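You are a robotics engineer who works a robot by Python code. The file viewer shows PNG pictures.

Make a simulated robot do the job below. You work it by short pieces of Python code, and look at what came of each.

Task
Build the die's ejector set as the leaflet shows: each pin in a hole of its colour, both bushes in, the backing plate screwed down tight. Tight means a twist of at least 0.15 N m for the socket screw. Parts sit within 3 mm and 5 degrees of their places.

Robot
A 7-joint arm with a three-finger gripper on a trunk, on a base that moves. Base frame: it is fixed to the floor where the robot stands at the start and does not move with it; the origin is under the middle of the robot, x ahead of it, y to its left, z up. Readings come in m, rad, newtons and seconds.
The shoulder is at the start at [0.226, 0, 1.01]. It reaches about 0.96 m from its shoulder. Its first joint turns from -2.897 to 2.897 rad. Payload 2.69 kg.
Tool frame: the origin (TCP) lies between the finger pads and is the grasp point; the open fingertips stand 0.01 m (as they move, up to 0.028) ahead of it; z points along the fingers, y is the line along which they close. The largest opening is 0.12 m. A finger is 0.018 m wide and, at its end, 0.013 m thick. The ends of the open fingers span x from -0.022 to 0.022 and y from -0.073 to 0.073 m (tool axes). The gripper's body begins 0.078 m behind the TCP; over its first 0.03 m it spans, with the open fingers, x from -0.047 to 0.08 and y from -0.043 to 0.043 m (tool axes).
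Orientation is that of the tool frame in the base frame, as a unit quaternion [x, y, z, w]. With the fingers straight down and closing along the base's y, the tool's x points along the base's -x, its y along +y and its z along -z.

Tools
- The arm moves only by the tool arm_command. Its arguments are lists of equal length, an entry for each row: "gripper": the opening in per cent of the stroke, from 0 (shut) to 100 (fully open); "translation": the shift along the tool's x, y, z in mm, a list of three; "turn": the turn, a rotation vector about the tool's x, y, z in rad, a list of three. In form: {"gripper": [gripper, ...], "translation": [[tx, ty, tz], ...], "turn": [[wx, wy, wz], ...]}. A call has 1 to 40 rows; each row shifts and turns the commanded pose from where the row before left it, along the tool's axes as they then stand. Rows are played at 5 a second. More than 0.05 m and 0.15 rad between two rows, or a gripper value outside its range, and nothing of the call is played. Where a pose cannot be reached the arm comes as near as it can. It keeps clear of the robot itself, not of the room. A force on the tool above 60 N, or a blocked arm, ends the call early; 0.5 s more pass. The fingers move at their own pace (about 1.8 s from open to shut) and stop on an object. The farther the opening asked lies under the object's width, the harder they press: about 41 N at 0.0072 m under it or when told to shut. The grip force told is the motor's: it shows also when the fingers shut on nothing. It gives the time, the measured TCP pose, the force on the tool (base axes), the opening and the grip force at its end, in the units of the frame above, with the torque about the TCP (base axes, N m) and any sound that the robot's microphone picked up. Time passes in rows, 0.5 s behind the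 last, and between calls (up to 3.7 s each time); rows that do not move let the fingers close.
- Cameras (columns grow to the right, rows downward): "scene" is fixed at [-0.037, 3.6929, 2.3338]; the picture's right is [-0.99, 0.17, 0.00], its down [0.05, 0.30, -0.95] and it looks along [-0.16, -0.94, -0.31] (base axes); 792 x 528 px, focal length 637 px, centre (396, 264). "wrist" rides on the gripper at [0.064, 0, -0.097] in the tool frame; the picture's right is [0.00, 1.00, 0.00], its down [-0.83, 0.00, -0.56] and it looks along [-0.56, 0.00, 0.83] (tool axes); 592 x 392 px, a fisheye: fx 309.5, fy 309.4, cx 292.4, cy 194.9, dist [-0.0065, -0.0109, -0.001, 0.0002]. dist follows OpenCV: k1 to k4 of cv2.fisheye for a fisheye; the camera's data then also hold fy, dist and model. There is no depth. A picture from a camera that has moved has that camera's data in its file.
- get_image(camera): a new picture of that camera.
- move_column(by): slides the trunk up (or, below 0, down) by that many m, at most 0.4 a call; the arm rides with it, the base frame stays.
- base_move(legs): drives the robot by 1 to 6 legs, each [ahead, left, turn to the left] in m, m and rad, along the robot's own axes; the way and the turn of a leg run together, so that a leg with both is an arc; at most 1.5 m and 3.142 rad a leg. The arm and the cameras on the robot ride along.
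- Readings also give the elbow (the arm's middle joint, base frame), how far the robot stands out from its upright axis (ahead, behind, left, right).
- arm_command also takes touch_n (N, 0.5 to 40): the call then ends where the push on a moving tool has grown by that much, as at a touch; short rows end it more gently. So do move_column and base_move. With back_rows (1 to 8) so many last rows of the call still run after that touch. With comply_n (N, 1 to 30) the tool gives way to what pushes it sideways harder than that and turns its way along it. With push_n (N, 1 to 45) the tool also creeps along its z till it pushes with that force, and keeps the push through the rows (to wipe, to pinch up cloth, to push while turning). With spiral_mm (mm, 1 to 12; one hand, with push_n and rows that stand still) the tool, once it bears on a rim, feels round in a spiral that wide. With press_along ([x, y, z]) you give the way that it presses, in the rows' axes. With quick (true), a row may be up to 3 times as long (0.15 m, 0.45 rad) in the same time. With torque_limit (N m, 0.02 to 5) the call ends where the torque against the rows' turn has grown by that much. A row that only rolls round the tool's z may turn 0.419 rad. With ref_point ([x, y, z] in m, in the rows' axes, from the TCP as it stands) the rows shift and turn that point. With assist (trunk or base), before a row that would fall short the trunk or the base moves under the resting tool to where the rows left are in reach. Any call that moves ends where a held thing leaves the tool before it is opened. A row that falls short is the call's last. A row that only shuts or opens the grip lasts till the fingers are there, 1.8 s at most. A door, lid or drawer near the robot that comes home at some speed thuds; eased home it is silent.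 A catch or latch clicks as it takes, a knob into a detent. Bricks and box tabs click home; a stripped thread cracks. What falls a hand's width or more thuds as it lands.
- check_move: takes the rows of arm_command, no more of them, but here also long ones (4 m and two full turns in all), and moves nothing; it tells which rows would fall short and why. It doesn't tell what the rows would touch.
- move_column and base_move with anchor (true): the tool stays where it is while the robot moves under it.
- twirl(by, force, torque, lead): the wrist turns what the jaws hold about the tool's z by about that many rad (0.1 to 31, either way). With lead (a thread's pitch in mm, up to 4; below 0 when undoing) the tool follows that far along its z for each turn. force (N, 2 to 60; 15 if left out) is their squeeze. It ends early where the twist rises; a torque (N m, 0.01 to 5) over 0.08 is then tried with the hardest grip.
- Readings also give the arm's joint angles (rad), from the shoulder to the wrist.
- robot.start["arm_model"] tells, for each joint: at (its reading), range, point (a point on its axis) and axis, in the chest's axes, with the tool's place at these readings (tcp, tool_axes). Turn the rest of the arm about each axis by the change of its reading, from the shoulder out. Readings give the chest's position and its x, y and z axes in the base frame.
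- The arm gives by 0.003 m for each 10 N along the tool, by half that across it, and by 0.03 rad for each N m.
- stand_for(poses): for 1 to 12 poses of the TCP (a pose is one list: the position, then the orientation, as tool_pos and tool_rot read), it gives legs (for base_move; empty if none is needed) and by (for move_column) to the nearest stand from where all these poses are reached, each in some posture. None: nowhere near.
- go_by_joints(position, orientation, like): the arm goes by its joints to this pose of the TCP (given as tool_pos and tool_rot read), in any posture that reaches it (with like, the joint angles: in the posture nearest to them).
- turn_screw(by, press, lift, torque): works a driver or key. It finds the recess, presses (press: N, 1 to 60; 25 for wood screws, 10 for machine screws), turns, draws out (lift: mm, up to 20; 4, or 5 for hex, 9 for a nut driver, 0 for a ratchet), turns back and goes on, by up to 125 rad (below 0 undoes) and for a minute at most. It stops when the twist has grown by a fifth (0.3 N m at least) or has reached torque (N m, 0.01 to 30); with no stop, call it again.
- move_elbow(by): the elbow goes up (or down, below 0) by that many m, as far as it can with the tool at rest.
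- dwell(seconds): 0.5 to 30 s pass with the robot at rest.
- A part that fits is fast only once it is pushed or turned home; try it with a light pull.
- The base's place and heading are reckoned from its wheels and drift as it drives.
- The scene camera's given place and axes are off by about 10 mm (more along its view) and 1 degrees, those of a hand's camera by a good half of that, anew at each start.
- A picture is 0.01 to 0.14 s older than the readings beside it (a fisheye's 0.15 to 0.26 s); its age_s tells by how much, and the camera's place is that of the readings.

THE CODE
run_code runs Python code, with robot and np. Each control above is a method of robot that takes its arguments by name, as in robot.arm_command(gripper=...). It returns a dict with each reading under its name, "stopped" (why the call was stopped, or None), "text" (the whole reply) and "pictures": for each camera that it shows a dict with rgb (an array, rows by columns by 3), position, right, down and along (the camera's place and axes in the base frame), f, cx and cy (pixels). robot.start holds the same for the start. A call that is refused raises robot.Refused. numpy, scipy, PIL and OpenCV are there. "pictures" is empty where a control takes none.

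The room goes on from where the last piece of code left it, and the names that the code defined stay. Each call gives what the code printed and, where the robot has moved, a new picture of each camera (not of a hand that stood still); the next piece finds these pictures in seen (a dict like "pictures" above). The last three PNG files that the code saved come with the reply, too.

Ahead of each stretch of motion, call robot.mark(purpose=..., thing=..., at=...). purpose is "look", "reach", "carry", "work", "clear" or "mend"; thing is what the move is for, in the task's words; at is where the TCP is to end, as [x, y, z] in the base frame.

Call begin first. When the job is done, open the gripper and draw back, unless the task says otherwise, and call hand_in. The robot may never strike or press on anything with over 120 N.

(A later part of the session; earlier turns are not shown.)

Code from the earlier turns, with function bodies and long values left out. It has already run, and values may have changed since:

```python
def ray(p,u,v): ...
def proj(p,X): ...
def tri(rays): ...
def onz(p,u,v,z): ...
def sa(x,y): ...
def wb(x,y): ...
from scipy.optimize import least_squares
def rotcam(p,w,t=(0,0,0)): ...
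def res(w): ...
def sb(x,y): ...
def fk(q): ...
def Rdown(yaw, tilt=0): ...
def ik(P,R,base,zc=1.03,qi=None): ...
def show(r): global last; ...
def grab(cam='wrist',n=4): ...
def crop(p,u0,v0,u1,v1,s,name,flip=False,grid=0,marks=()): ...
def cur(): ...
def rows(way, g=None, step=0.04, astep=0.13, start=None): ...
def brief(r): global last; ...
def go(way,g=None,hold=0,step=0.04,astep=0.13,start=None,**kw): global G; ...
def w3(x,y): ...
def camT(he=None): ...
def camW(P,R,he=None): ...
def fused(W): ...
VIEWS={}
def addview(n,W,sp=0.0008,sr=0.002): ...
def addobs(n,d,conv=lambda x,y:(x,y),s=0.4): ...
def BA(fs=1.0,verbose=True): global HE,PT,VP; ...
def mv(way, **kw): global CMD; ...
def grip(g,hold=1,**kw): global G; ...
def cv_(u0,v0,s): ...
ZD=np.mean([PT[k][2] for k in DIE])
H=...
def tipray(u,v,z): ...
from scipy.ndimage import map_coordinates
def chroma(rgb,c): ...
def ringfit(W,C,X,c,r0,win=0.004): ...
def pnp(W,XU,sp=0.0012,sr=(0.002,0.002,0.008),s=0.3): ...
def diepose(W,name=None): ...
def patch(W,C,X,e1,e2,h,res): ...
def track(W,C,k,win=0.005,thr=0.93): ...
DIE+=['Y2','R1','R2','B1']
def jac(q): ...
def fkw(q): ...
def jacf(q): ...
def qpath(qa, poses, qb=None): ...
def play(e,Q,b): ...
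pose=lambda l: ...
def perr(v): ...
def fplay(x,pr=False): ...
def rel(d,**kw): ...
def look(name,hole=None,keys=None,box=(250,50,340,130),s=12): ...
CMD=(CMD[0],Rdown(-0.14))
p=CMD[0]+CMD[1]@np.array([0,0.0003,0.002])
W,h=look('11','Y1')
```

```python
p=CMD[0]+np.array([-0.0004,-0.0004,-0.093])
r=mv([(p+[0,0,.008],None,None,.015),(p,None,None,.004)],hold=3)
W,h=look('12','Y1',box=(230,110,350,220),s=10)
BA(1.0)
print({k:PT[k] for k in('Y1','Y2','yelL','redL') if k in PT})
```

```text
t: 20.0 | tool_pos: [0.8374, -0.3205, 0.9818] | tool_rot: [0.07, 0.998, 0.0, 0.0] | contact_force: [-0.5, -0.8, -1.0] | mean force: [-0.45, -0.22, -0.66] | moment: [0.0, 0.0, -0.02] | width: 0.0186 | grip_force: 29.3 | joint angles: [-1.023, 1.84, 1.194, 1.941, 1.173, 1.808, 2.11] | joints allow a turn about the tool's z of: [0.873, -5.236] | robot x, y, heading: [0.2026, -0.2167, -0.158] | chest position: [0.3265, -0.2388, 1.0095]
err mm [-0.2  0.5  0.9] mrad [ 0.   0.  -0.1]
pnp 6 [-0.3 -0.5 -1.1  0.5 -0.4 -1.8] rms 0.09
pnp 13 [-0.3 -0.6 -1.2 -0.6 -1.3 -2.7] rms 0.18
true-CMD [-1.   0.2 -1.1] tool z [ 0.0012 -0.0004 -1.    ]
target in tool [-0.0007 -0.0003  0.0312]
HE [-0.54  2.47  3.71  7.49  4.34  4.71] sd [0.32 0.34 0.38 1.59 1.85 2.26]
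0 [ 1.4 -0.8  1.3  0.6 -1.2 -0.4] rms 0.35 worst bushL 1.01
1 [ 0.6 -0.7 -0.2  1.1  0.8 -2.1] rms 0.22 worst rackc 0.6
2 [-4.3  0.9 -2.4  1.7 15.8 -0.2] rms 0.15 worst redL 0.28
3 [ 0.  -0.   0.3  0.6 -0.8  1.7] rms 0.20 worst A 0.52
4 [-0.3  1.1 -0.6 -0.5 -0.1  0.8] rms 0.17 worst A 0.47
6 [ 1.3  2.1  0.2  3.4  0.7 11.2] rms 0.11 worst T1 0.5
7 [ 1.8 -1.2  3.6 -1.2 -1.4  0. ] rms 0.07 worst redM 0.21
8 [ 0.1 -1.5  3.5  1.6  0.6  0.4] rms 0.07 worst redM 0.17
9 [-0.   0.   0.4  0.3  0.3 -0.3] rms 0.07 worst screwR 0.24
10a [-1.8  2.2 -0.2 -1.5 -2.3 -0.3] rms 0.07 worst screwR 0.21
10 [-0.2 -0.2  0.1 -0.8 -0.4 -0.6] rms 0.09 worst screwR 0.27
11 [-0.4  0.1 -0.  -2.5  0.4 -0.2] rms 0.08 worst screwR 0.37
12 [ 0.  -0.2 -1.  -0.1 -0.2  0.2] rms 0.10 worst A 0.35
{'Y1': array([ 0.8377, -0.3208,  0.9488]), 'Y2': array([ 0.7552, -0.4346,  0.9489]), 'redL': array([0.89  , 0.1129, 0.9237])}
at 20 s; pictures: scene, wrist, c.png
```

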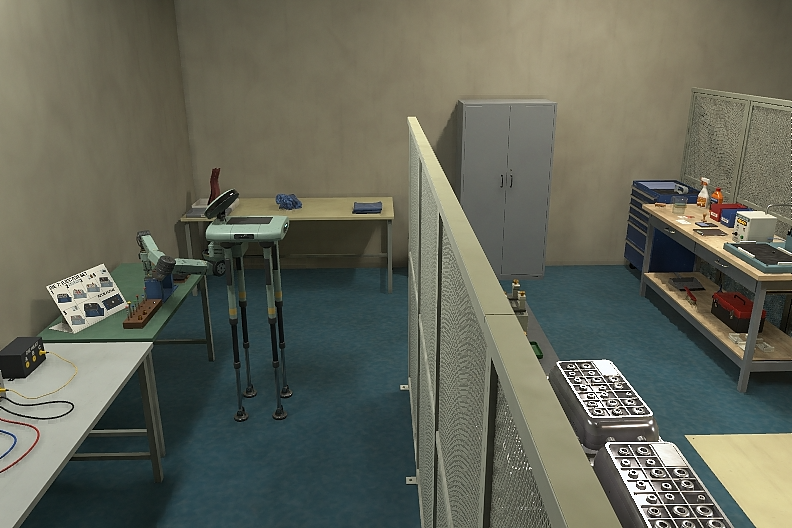

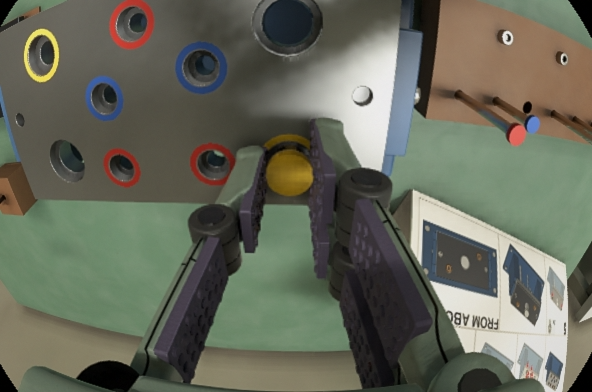

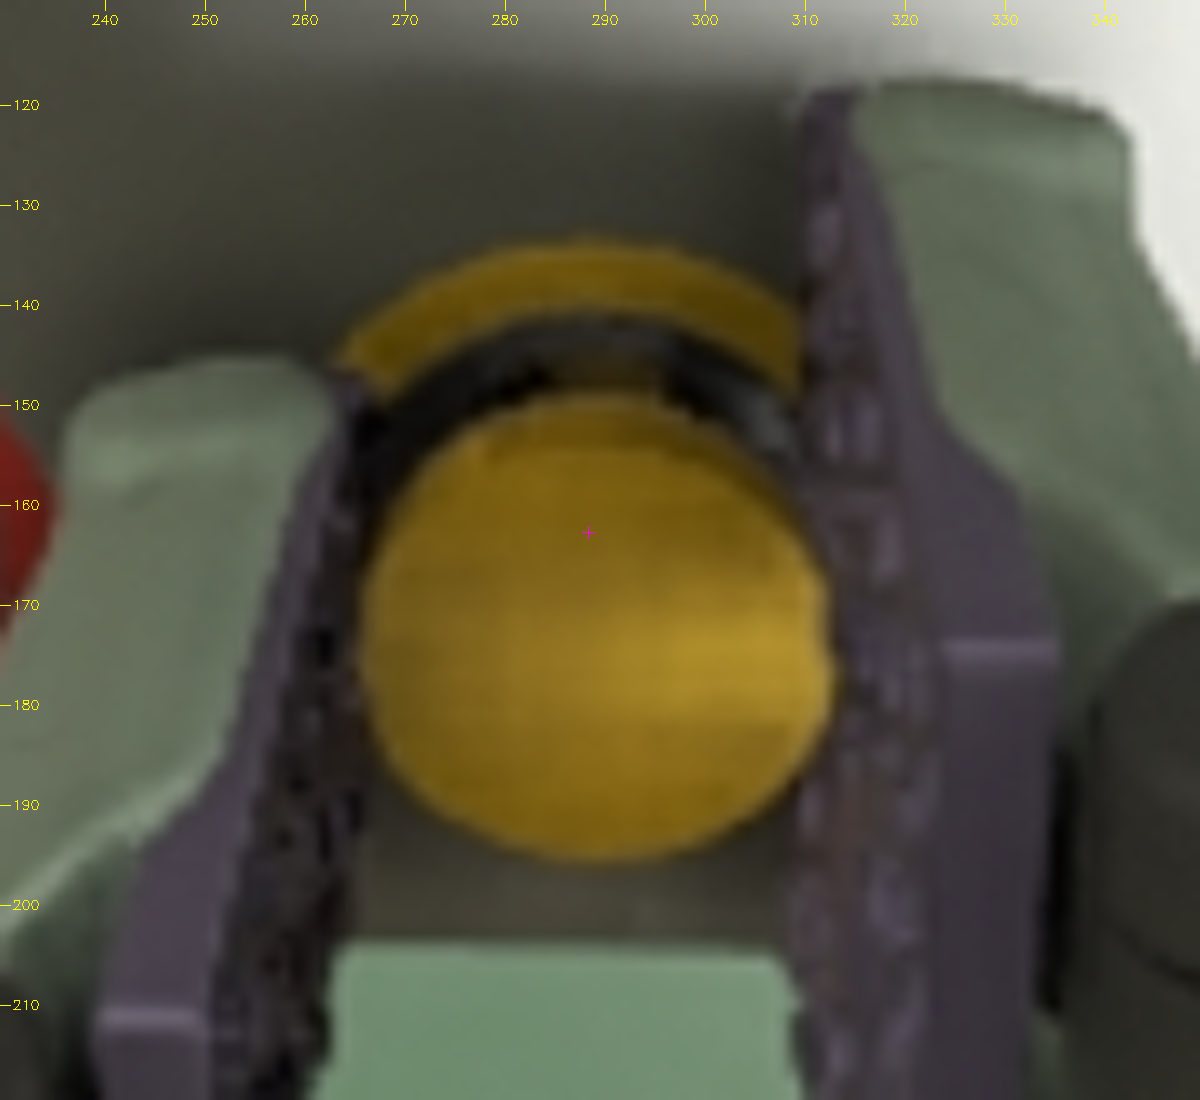

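```python
def updH():
    global ZD
    ZD=np.mean([PT[k][2] for k in DIE])
    for k in H:
        if k in PT: H[k]=PT[k].copy()
updH()
robot.mark(purpose='clear',thing='yellow pin',at=(CMD[0]).tolist())
p=CMD[0]+[0,0,-0.0015]
mv([(p,None),(p,None,24)],hold=2)
W,h=look('13','Y1',box=(230,110,350,220),s=10)
crop(W,0,0,430,220,4,'a.png',grid=20,marks=proj(camW(*VP['13']),[H[k] for k in H]))
print({k:PT[k] for k in('redR','blueR','yelR','redM','green','blueL','redL')},onz(camW(*VP['6']),*cv_(372,0,6)(1301,673),PT['yelR'][2]))
```

```text
t: 21.1 | tool_pos: [0.8366, -0.3212, 0.9821] | tool_rot: [0.07, 0.998, 0.0, 0.0] | contact_force: [0.4, -2.5, 4.2] | mean force: [-0.7, -1.85, 3.42] | moment: [0.04, 0.01, 0.0] | width: 0.0289 | grip_force: 0.1 | joint angles: [-1.023, 1.841, 1.194, 1.939, 1.173, 1.808, 2.11] | joints allow a turn about the tool's z of: [0.873, -5.236] | robot x, y, heading: [0.2026, -0.2167, -0.158] | chest position: [0.3263, -0.2389, 1.0095]
err mm [-1.  -0.2  2.7] mrad [ 0.   0.  -0.1]
pnp 6 [ 0.6 -0.3 -1.   0.3 -1.2 -0.5] rms 0.05
pnp 11 [ 0.5 -0.2 -1.  -0.4 -1.6 -0.4] rms 0.07
true-CMD [-1.  -0.3  1. ] tool z [ 0.0018 -0.0006 -1.    ]
target in tool [-0.0009  0.0007  0.0315]
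{'redR': array([ 0.8464, -0.1784,  0.9229]), 'blueR': array([ 0.853 , -0.1367,  0.8929]), 'yelR': array([ 0.8593, -0.0951,  0.9334]), 'redM': array([ 0.8658, -0.053 ,  0.923 ]), 'green': array([ 0.8719, -0.012 ,  0.9083]), 'blueL': array([0.878 , 0.0299, 0.8932]), 'redL': array([0.89  , 0.1129, 0.9237])} [0.8848 0.0726 0.9334]
at 21 s; pictures: scene, wrist, c.png, a.png
```

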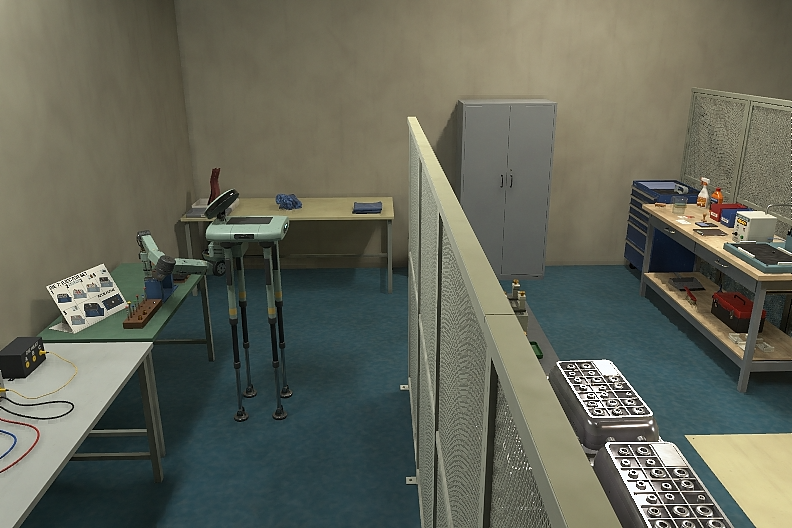

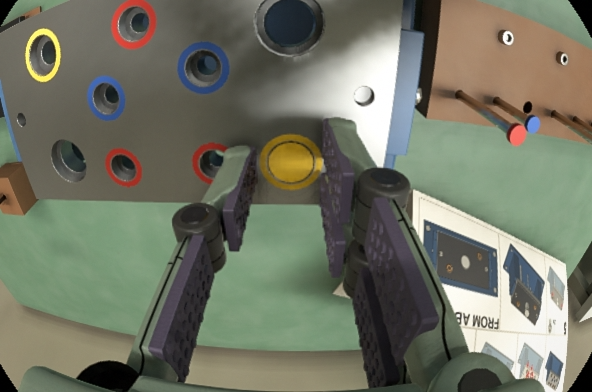

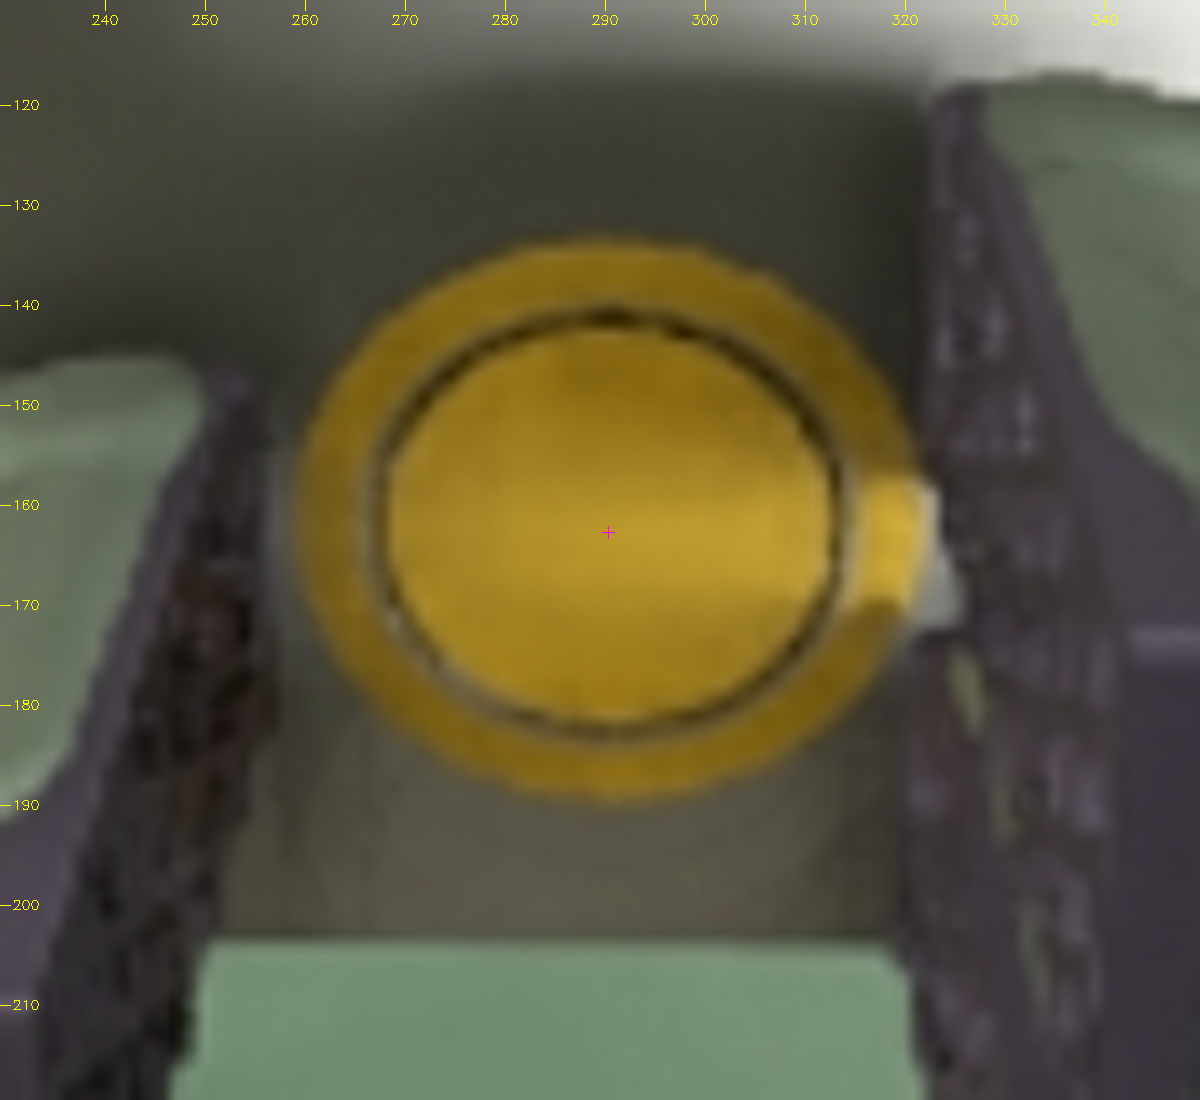

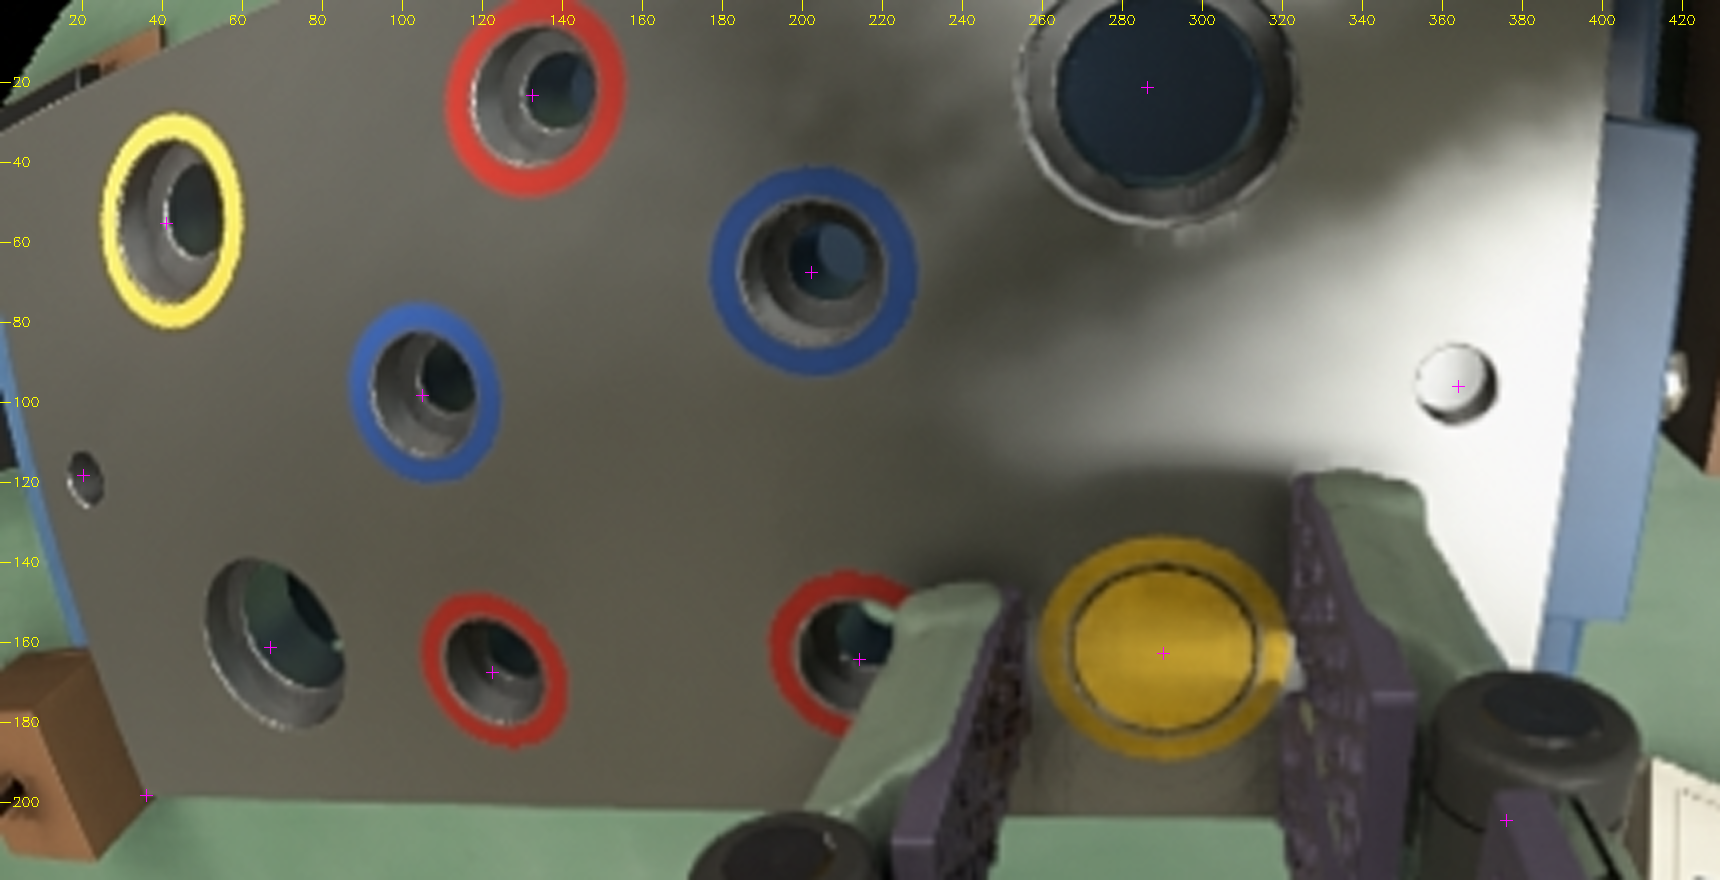

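```python
ZH=0.023
def discfit(W,X,c,r0):
    # head's top disc in the tool frame: edge from the far half and the sides
    C=camT();ch=chroma(W['rgb'],c);X=np.array(X,float)
    an=np.radians(np.linspace(80,280,41));E=np.c_[np.cos(an),np.sin(an),0*an]
    for it in range(3):
        rr=r0+np.linspace(-.004,.004,41)
        uv=proj(C,X+E[:,None]*rr[None,:,None]);v=map_coordinates(ch,[uv[...,1],uv[...,0]],order=1)
        gr=-np.diff(v,axis=1);w=np.clip(gr-.5*gr.max(1)[:,None],0,None);rm=(w*(rr[1:]+rr[:-1])/2).sum(1)/np.maximum(w.sum(1),1e-9)
        o=least_squares(lambda p:E[:,:2]@p[:2]+p[2]-rm,[0,0,r0],loss='soft_l1',f_scale=.0002,x_scale=1e-3);X[:2]+=o.x[:2]
    return X,o.x[2]
def reach_pin(X,c,r0,name,yaw=0.9,g=24,zs=0.995):
    Pg=np.array(X)+[0,0,ZH];R=Rdown(yaw);Pg=Pg+R@np.array([0.0007,0,0])
    robot.mark(purpose='reach',thing=name,at=Pg.tolist())
    a=CMD[0].copy();a[2]=max(zs,a[2]+.012);b=Pg.copy();b[2]=zs-.01
    u=(b-a)/np.linalg.norm(b-a)
    way=[(a+u*.004,None),(b-u*.012+[0,0,.008],R,g),(b-[0,0,.008],None),(Pg,None,None,.02)]
    t=robot.check_move(**rows(way,start=CMD))['text']
    assert 'fall short' not in t,t
    mv(way,hold=3)
    W=grab();f=discfit(W,[-.0007,0,ZH],c,r0);print('head',f)
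    crop(W,220,90,360,220,8,'c.png',grid=10,marks=proj(camT(),[[-0.0007,0,ZH],f[0]]));return W,f[0]
W,hd=reach_pin([0.8841,0.0715,0.9336],'Y',.01,'yellow pin')
```

```text
t: 24.6 | tool_pos: [0.8857, 0.0705, 0.9548] | tool_rot: [-0.434, 0.901, 0.001, 0.0] | contact_force: [-1.3, 0.5, -0.7] | mean force: [-0.1, -0.26, -0.2] | moment: [-0.01, 0.0, 0.04] | width: 0.0289 | grip_force: 0.0 | joint angles: [-1.504, 1.812, 1.374, 1.417, 1.356, 1.799, 2.128] | joints allow a turn about the tool's z of: [0.873, -2.269] | robot x, y, heading: [0.2026, -0.2167, -0.158] | chest position: [0.3265, -0.2388, 1.0096]
err mm [ 2.  -0.5 -1.8] mrad [ 1.8  0.9 -2.2]
head (array([0.0002, 0.0008, 0.023 ]), np.float64(0.01006223156267495))
at 25 s; pictures: scene, wrist, c.png
```

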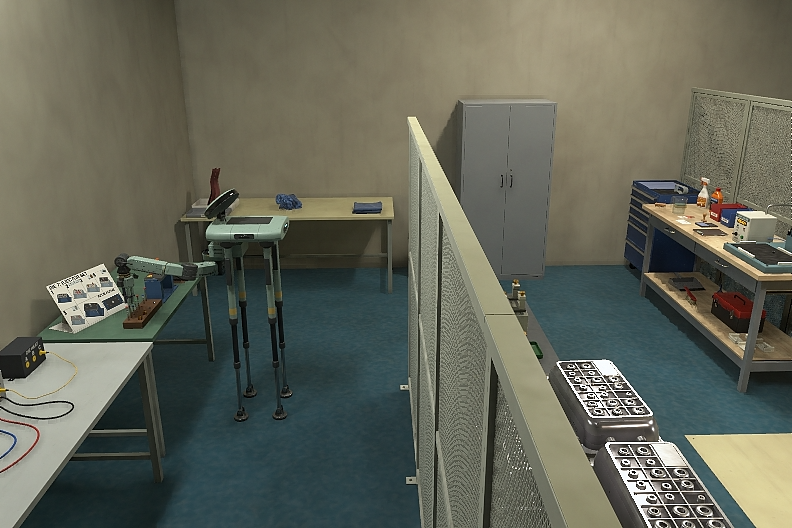

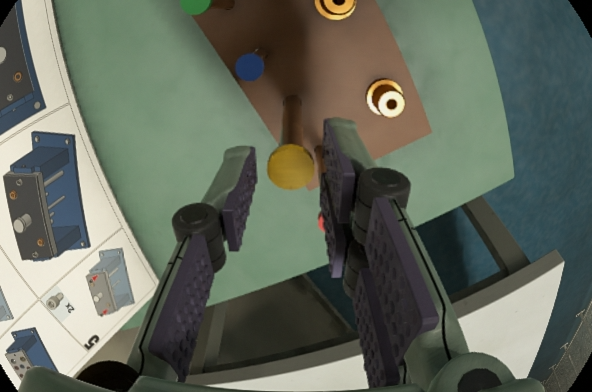

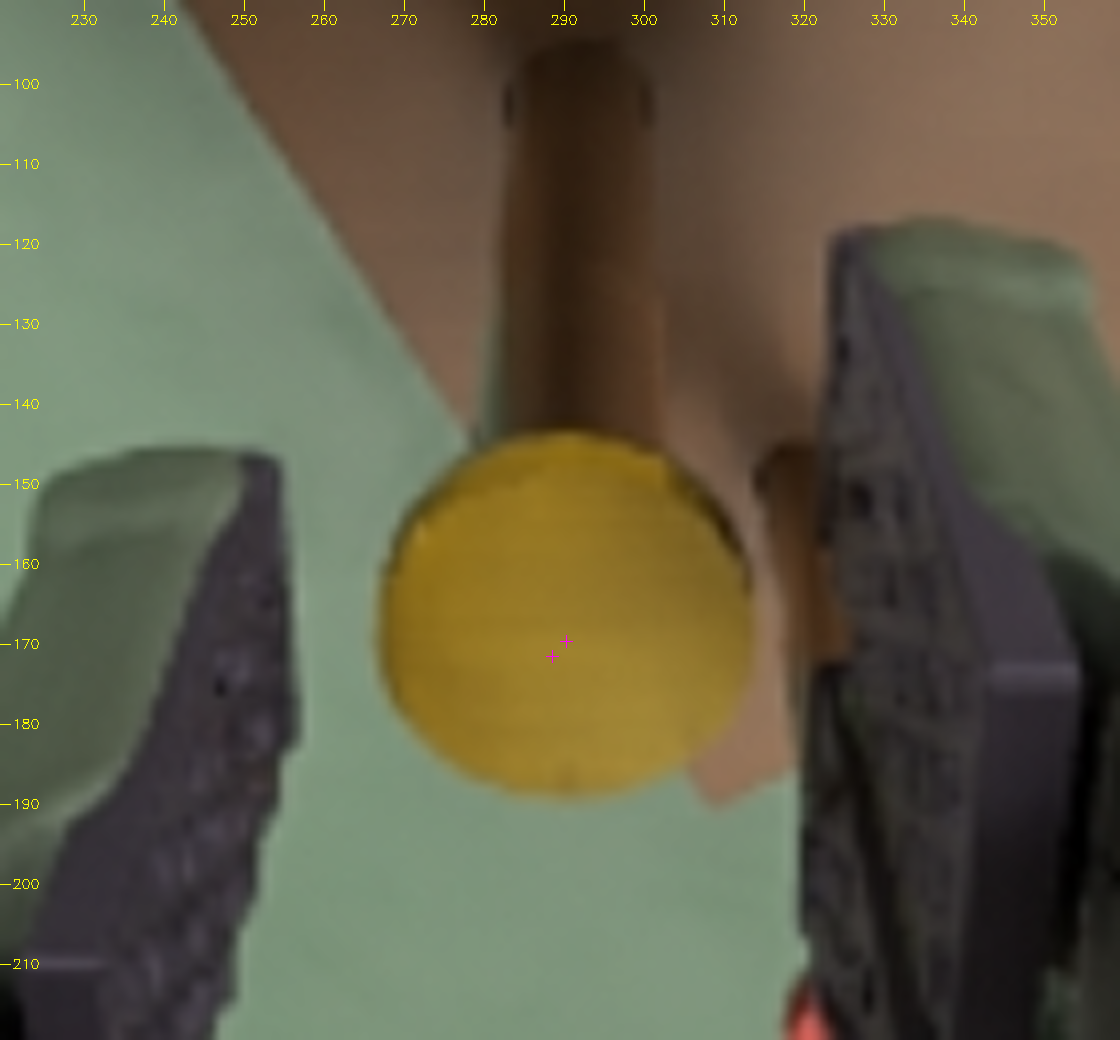

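```python
YD=-0.14
def carry_pin(hd,g,L,hole,name,vn,zsafe=0.9488,yaw=None):
    yaw=YD if yaw is None else yaw
    p=CMD[0]+CMD[1]@np.array([hd[0]+.0007,hd[1]-.0002,0])
    mv([(p,None),(p,None,g)],hold=1)
    W=grab();crop(W,240,60,340,210,8,'a.png',grid=10)
    assert last['grip_force']>10 and last['width']>0.008
    zt=ZD+ZH+L
    robot.mark(purpose='carry',thing=name,at=(H[hole]+[0,0,.0335]).tolist())
    e=np.r_[H[hole][:2],zt+.004];u=e-p;u[2]=0;u/=np.linalg.norm(u)
    y0=np.arctan2(-CMD[1][1,0],-CMD[1][0,0])
    a=np.r_[p[:2]+u[:2]*.025,zt+.012]
    way=[(p+[0,0,.045],None,None,.015),(np.r_[p[:2],zt-.015],None),(a,Rdown(y0+(yaw-y0)*.1)),(e-u*.01+[0,0,.01],Rdown(yaw)),(e,None)]
    t=robot.check_move(**rows(way,start=CMD))['text']
    assert 'fall short' not in t,t
    mv(way,hold=3)
    return look(vn,hole)
W,h=carry_pin(hd,9,.130,'Y2','yellow pin','14')
```

```text
t: 25.9 | tool_pos: [0.8857, 0.069, 0.9565] | tool_rot: [-0.432, 0.902, 0.001, 0.0] | contact_force: [-0.8, -0.7, -0.3] | mean force: [0.34, -0.1, 0.42] | moment: [0.03, 0.02, 0.02] | width: 0.0191 | grip_force: 30.2 | joint angles: [-1.508, 1.813, 1.372, 1.424, 1.354, 1.799, 2.124] | joints allow a turn about the tool's z of: [0.873, -2.269] | robot x, y, heading: [0.2026, -0.2167, -0.158] | chest position: [0.3265, -0.2388, 1.0096]
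err mm [ 3.  -1.6 -0.1] mrad [ 1.8  0.9 -6.7]
Traceback (most recent call last):
  File "code31", line 19, in <module>
    W,h=carry_pin(hd,9,.130,'Y2','yellow pin','14')
        ~~~~~~~~~^^^^^^^^^^^^^^^^^^^^^^^^^^^^^^^^^^
  File "code31", line 16, in carry_pin
    assert 'fall short' not in t,t
           ^^^^^^^^^^^^^^^^^^^^^
AssertionError: would fall short: row 8 (row 8: the arm would meet the robot's body; short by 0.02 m and 0.052 rad; another posture of the arm reaches the last pose; with assist the robot looks for a place from which the rows are in reach)
at 26 s; pictures: scene, wrist, a.png
```

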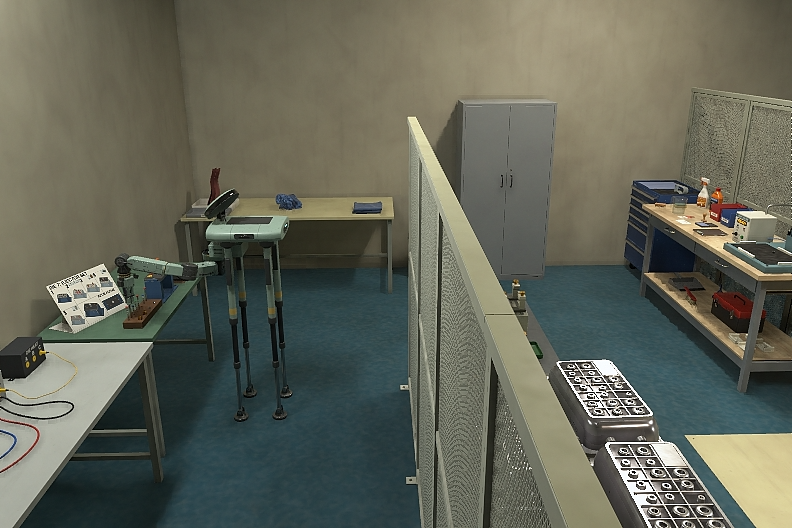

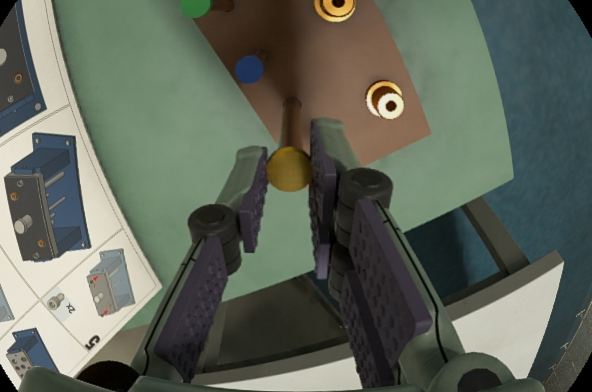

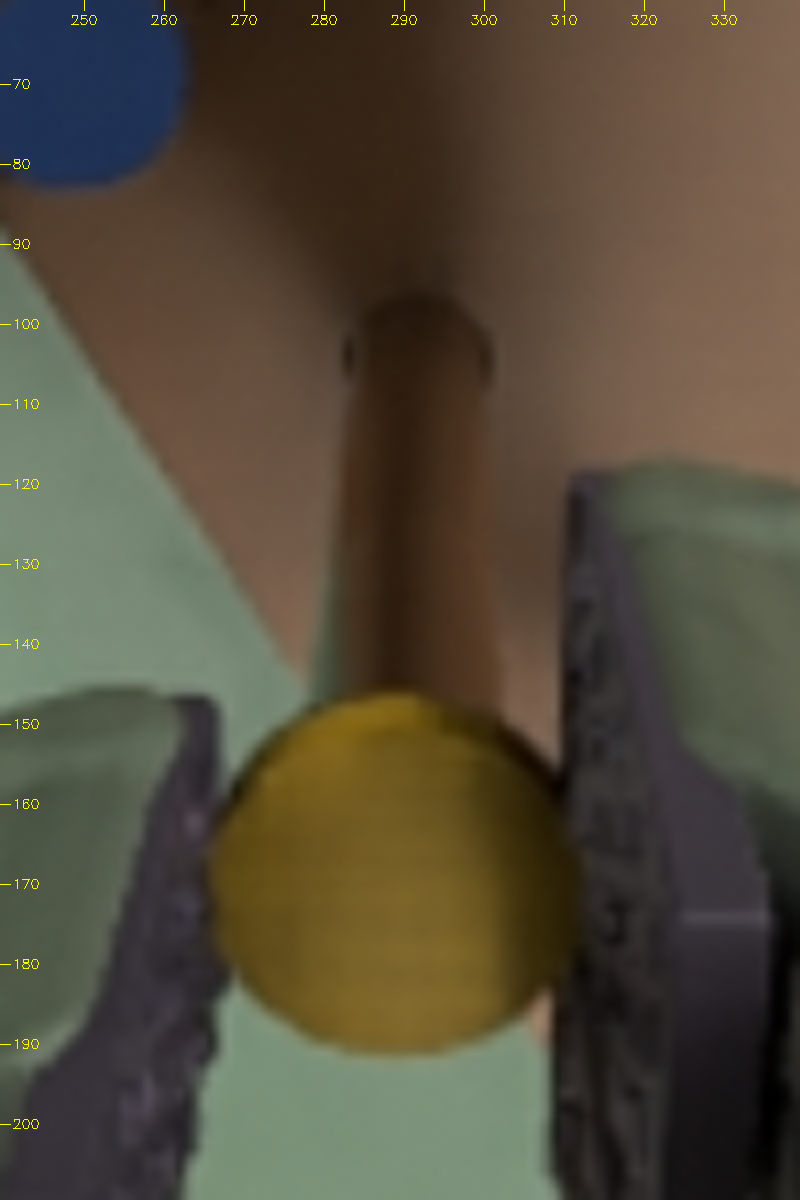

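```python
def close_pin(hd,g):
    p=CMD[0]+CMD[1]@np.array([hd[0]+.0007,hd[1]-.0002,0])
    mv([(p,None),(p,None,g)],hold=1)
    W=grab();crop(W,240,60,340,210,8,'a.png',grid=10)
    assert last['grip_force']>10 and last['width']>0.008
    return W
def carry_pin(L,hole,name,vn,yaw=None):
    yaw=YD if yaw is None else yaw
    p=CMD[0].copy();zt=ZD+ZH+L
    robot.mark(purpose='carry',thing=name,at=(H[hole]+[0,0,.0335]).tolist())
    e=np.r_[H[hole][:2],zt+.004]
    y0=np.arctan2(-CMD[1][1,0],-CMD[1][0,0])
    a=p+[-.028,-.008,.095];b=np.array([min(0.81,e[0]+.03),-0.225,zt+.012])
    u=e-b;u[2]=0;u/=np.linalg.norm(u);c=e-u*.01+[0,0,.009]
    l1=np.linalg.norm(b-a);l2=np.linalg.norm(c-b)
    way=[(p+[0,0,.045],None,None,.015),(p+[0,0,.075],None),(a,Rdown(y0-.08)),(b,Rdown(y0-.08+(yaw-y0+.08)*l1/(l1+l2))),(c,Rdown(yaw)),(e,None)]
    t=robot.check_move(**rows(way,start=CMD))['text']
    assert 'fall short' not in t,t
    mv(way,hold=3)
    return look(vn,hole)
W,h=carry_pin(.130,'Y2','yellow pin','14')
```

```text
t: 30.8 | tool_pos: [0.7559, -0.433, 1.1048] | tool_rot: [0.071, 0.997, 0.0, 0.001] | contact_force: [-1.0, 0.3, 0.0] | mean force: [0.09, -0.15, -1.2] | moment: [0.0, -0.04, -0.02] | width: 0.0191 | grip_force: 29.2 | joint angles: [-0.777, 2.1, 1.03, 1.81, 0.897, 1.887, 1.829] | joints allow a turn about the tool's z of: [1.222, -4.887] | robot x, y, heading: [0.2025, -0.2167, -0.158] | chest position: [0.3266, -0.2388, 1.009]
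err mm [ 0.7  1.6 -1. ] mrad [-0.1 -2.  -2.2]
pnp 5 [-0.3 -1.4 -0.  -1.   0.4  2.1] rms 0.06
pnp 14 [-0.5 -1.6 -0.2  0.4 -1.   1.2] rms 0.08
true-CMD [ 0.2  0.5 -1.5] tool z [ 0.0039  0.0004 -1.    ]
target in tool [ 0.0007 -0.0007  0.1555]
at 31 s; pictures: scene, wrist, c.png
```

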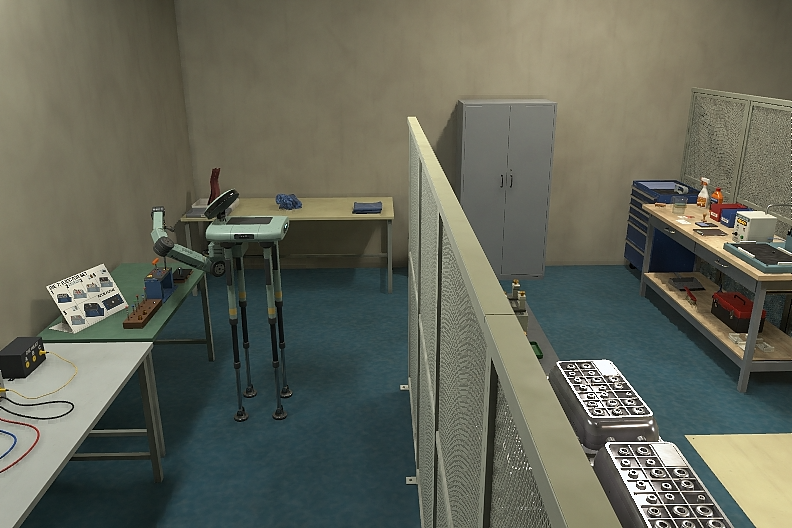

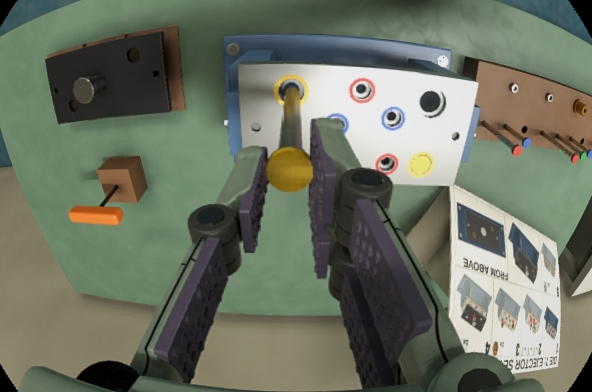

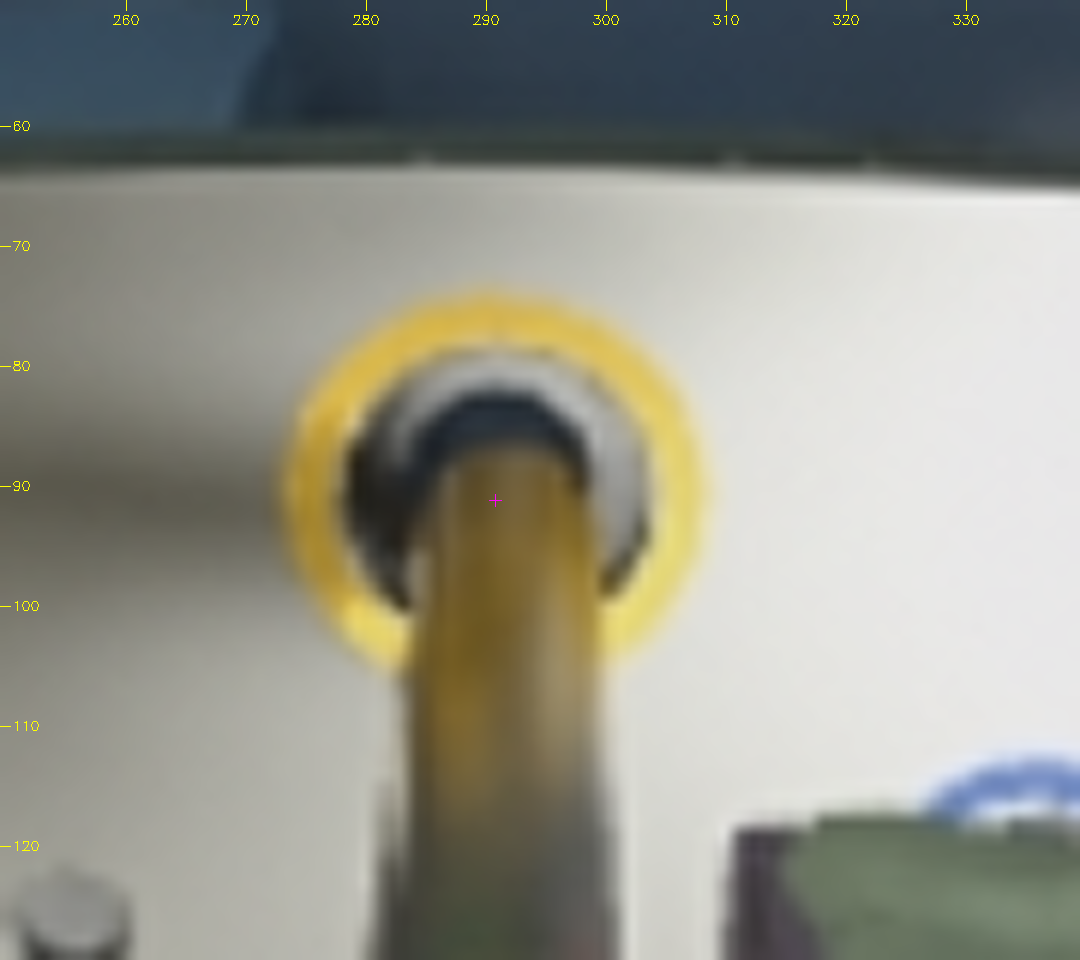

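```python
def enter(h,tip,depth=0.016,tn=4):
    d=np.array(h)-tip;print('tip',tip,'shift',d)
    p=CMD[0]+CMD[1]@d
    r=mv([(p,None),(p+[0,0,-.002],None),(p+[0,0,-depth],None)],step=0.004,touch_n=tn)
    return not r['stopped']
def finish_pin(h0,P0,tip,hole,name,vn,g=24,head=(-.0007,.0002)):
    # h0: hole in the tool frame when the commanded place was P0
    p=CMD[0]+CMD[1]@np.array([tip[0]-head[0],tip[1]-head[1],0]);p[2]=P0[2]-h0[2]+0.033
    mv([(p+[0,0,.008],None,None,.015),(p,None,None,.004)])
    robot.mark(purpose='clear',thing=name,at=p.tolist())
    mv([(p,None,g)],hold=1)
    return look(vn,hole,box=(230,110,350,220),s=7)
tip=tipray(292.0,93.2,.1545);P0=CMD[0].copy()
if enter(h,tip): W,_=finish_pin(h,P0,tip,'Y2','yellow pin','15')
```

```text
tip [-0.0007  0.0003  0.1545] shift [ 0.0015 -0.001   0.001 ]
t: 32.4 | tool_pos: [0.7531, -0.4349, 1.097] | tool_rot: [0.075, 0.997, -0.001, 0.003] | contact_force: [0.1, -0.9, 1.1] | moment: [0.01, -0.04, 0.02] | width: 0.0191 | grip_force: 29.2 | joint angles: [-0.775, 2.089, 1.033, 1.834, 0.902, 1.874, 1.822] | joints allow a turn about the tool's z of: [1.222, -4.887] | robot x, y, heading: [0.2025, -0.2167, -0.158] | chest position: [0.3265, -0.2388, 1.009] | stopped in row 5: the force on the tool changed by as much as was asked; the commanded pose now lies on the row's line, as far along as the tool got
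CMD reset; stopped in row 5: the force on the tool changed by as much as was asked; the commanded pose now lies on the row's line, as far along as the tool got
at 32 s; pictures: scene, wrist
```

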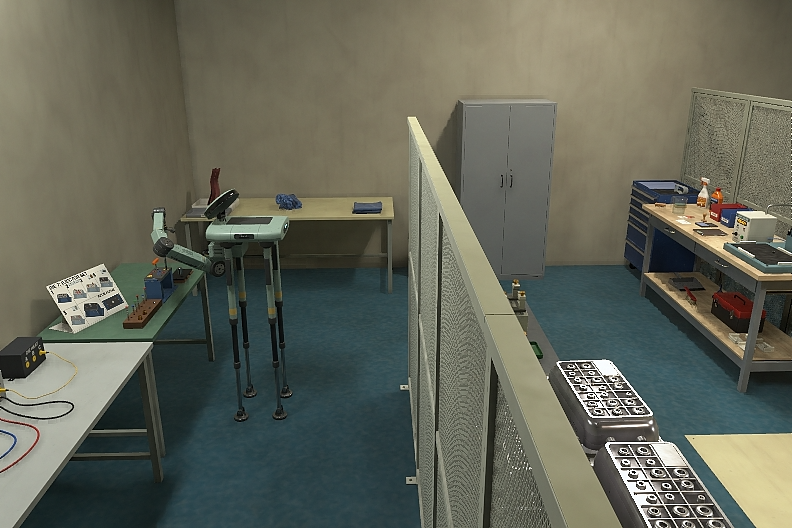

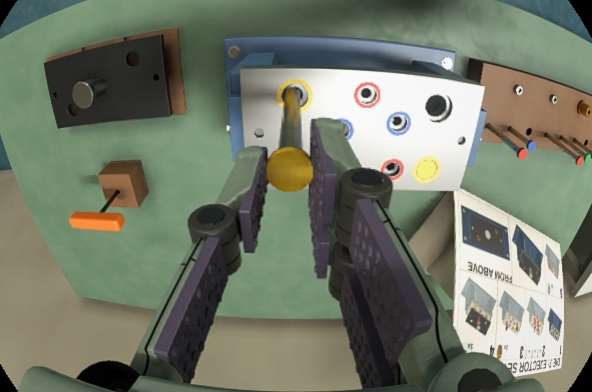

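```python
brief(robot.dwell(seconds=0.5))
W,h=look('15','Y2')
```

```text
t: 32.9 | tool_pos: [0.7532, -0.4349, 1.097] | tool_rot: [0.075, 0.997, -0.002, 0.002] | contact_force: [0.9, -0.1, 0.7] | mean force: [-0.08, -0.04, 0.43] | moment: [-0.01, 0.01, -0.02] | width: 0.0191 | grip_force: 29.9 | joint angles: [-0.775, 2.089, 1.033, 1.834, 0.902, 1.874, 1.822] | robot x, y, heading: [0.2026, -0.2167, -0.158] | chest position: [0.3265, -0.2388, 1.009]
pnp 5 [ 0.1 -0.9  0.2 -0.8  0.2  1.8] rms 0.10
pnp 13 [-0.3 -1.2 -0.   1.4 -2.1  1.5] rms 0.09
true-CMD [-0.4 -1.4 -0.1] tool z [ 0.0054 -0.0018 -1.    ]
target in tool [-0.0015  0.0022  0.148 ]
at 33 s; pictures: scene, wrist, c.png
```

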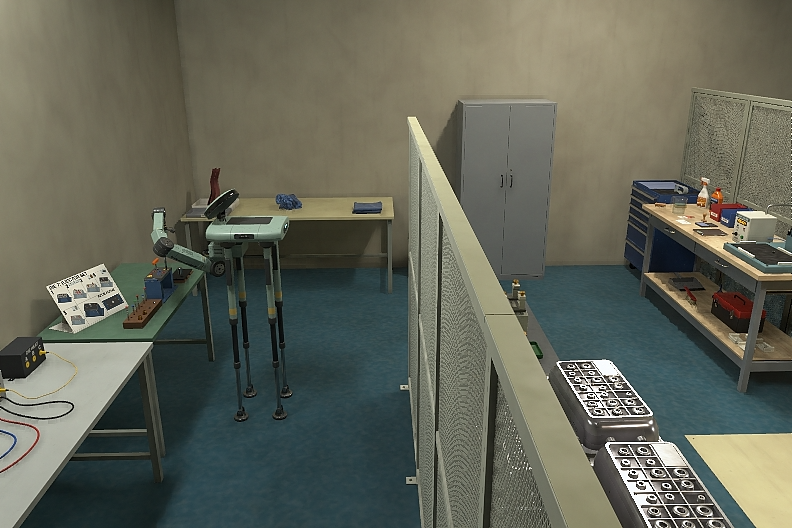

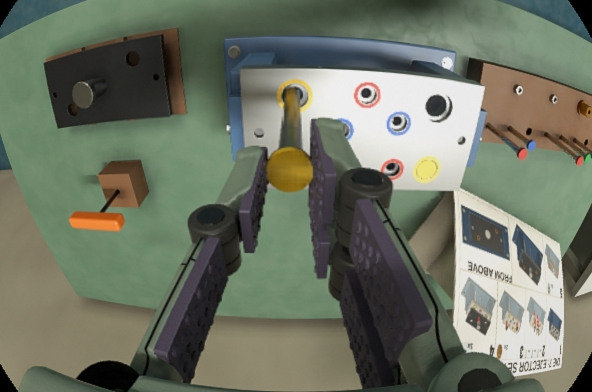

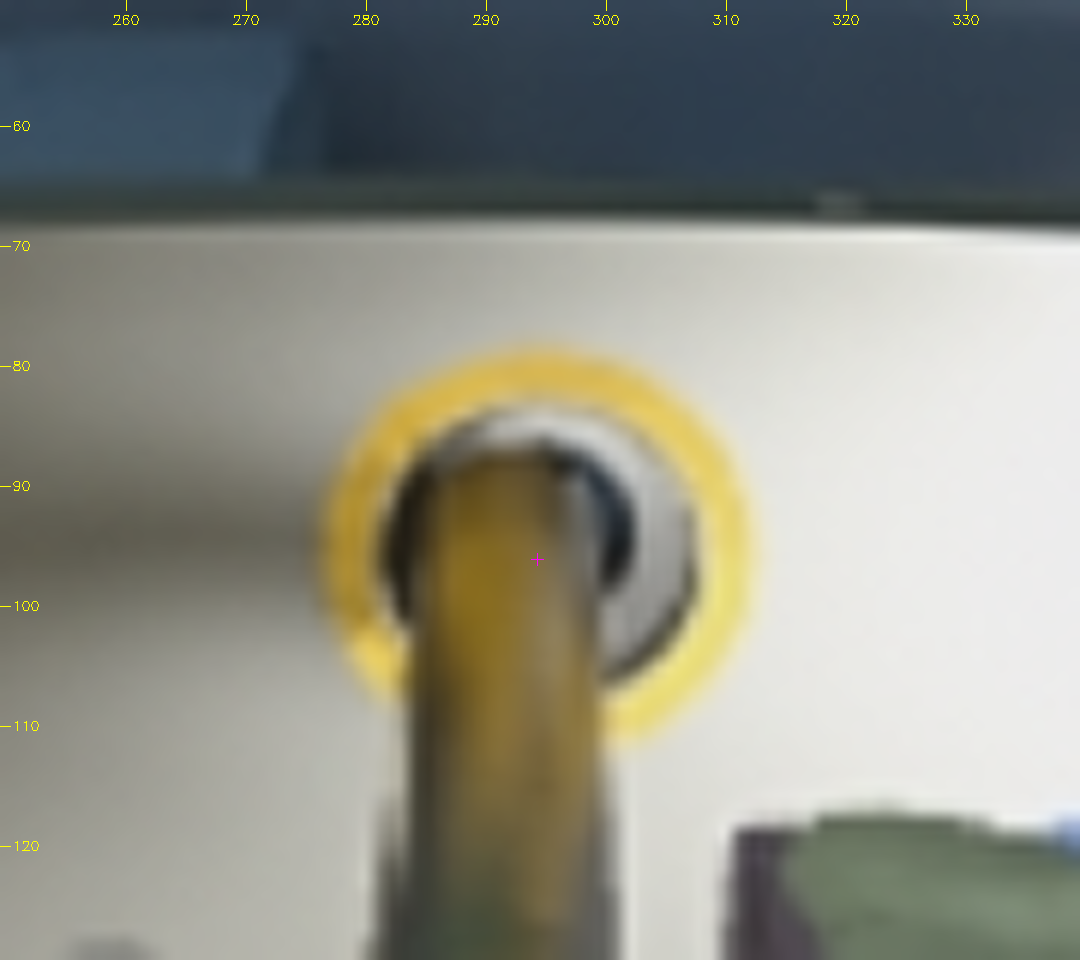

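```python
tip=tipray(291.6,93.2,.1545);print(tip)
rel([h[0]-tip[0],h[1]-tip[1],-0.0008],hold=3)
W,h=look('16','Y2')
```

```text
[-0.0007 -0.      0.1545]
t: 33.7 | tool_pos: [0.7552, -0.4331, 1.0969] | tool_rot: [0.075, 0.997, -0.001, 0.002] | contact_force: [-0.4, 0.9, -1.4] | mean force: [-0.08, 0.0, -1.12] | moment: [0.01, 0.04, -0.01] | width: 0.0191 | grip_force: 29.2 | joint angles: [-0.778, 2.086, 1.031, 1.831, 0.904, 1.878, 1.827] | joints allow a turn about the tool's z of: [1.222, -4.887] | robot x, y, heading: [0.2026, -0.2167, -0.158] | chest position: [0.3266, -0.2388, 1.009]
err mm [ 1.  -0.3 -0.9] mrad [ 0.2  2.  -0. ]
pnp 5 [-0.4 -0.9  0.6 -0.5  0.1  2. ] rms 0.12
pnp 12 [-0.6 -1.1  0.5  0.7 -1.5  2.3] rms 0.10
true-CMD [ 0.1 -1.2 -0.2] tool z [ 0.0049 -0.0011 -1.    ]
target in tool [-0.0003 -0.0004  0.1487]
at 34 s; pictures: scene, wrist, c.png
```

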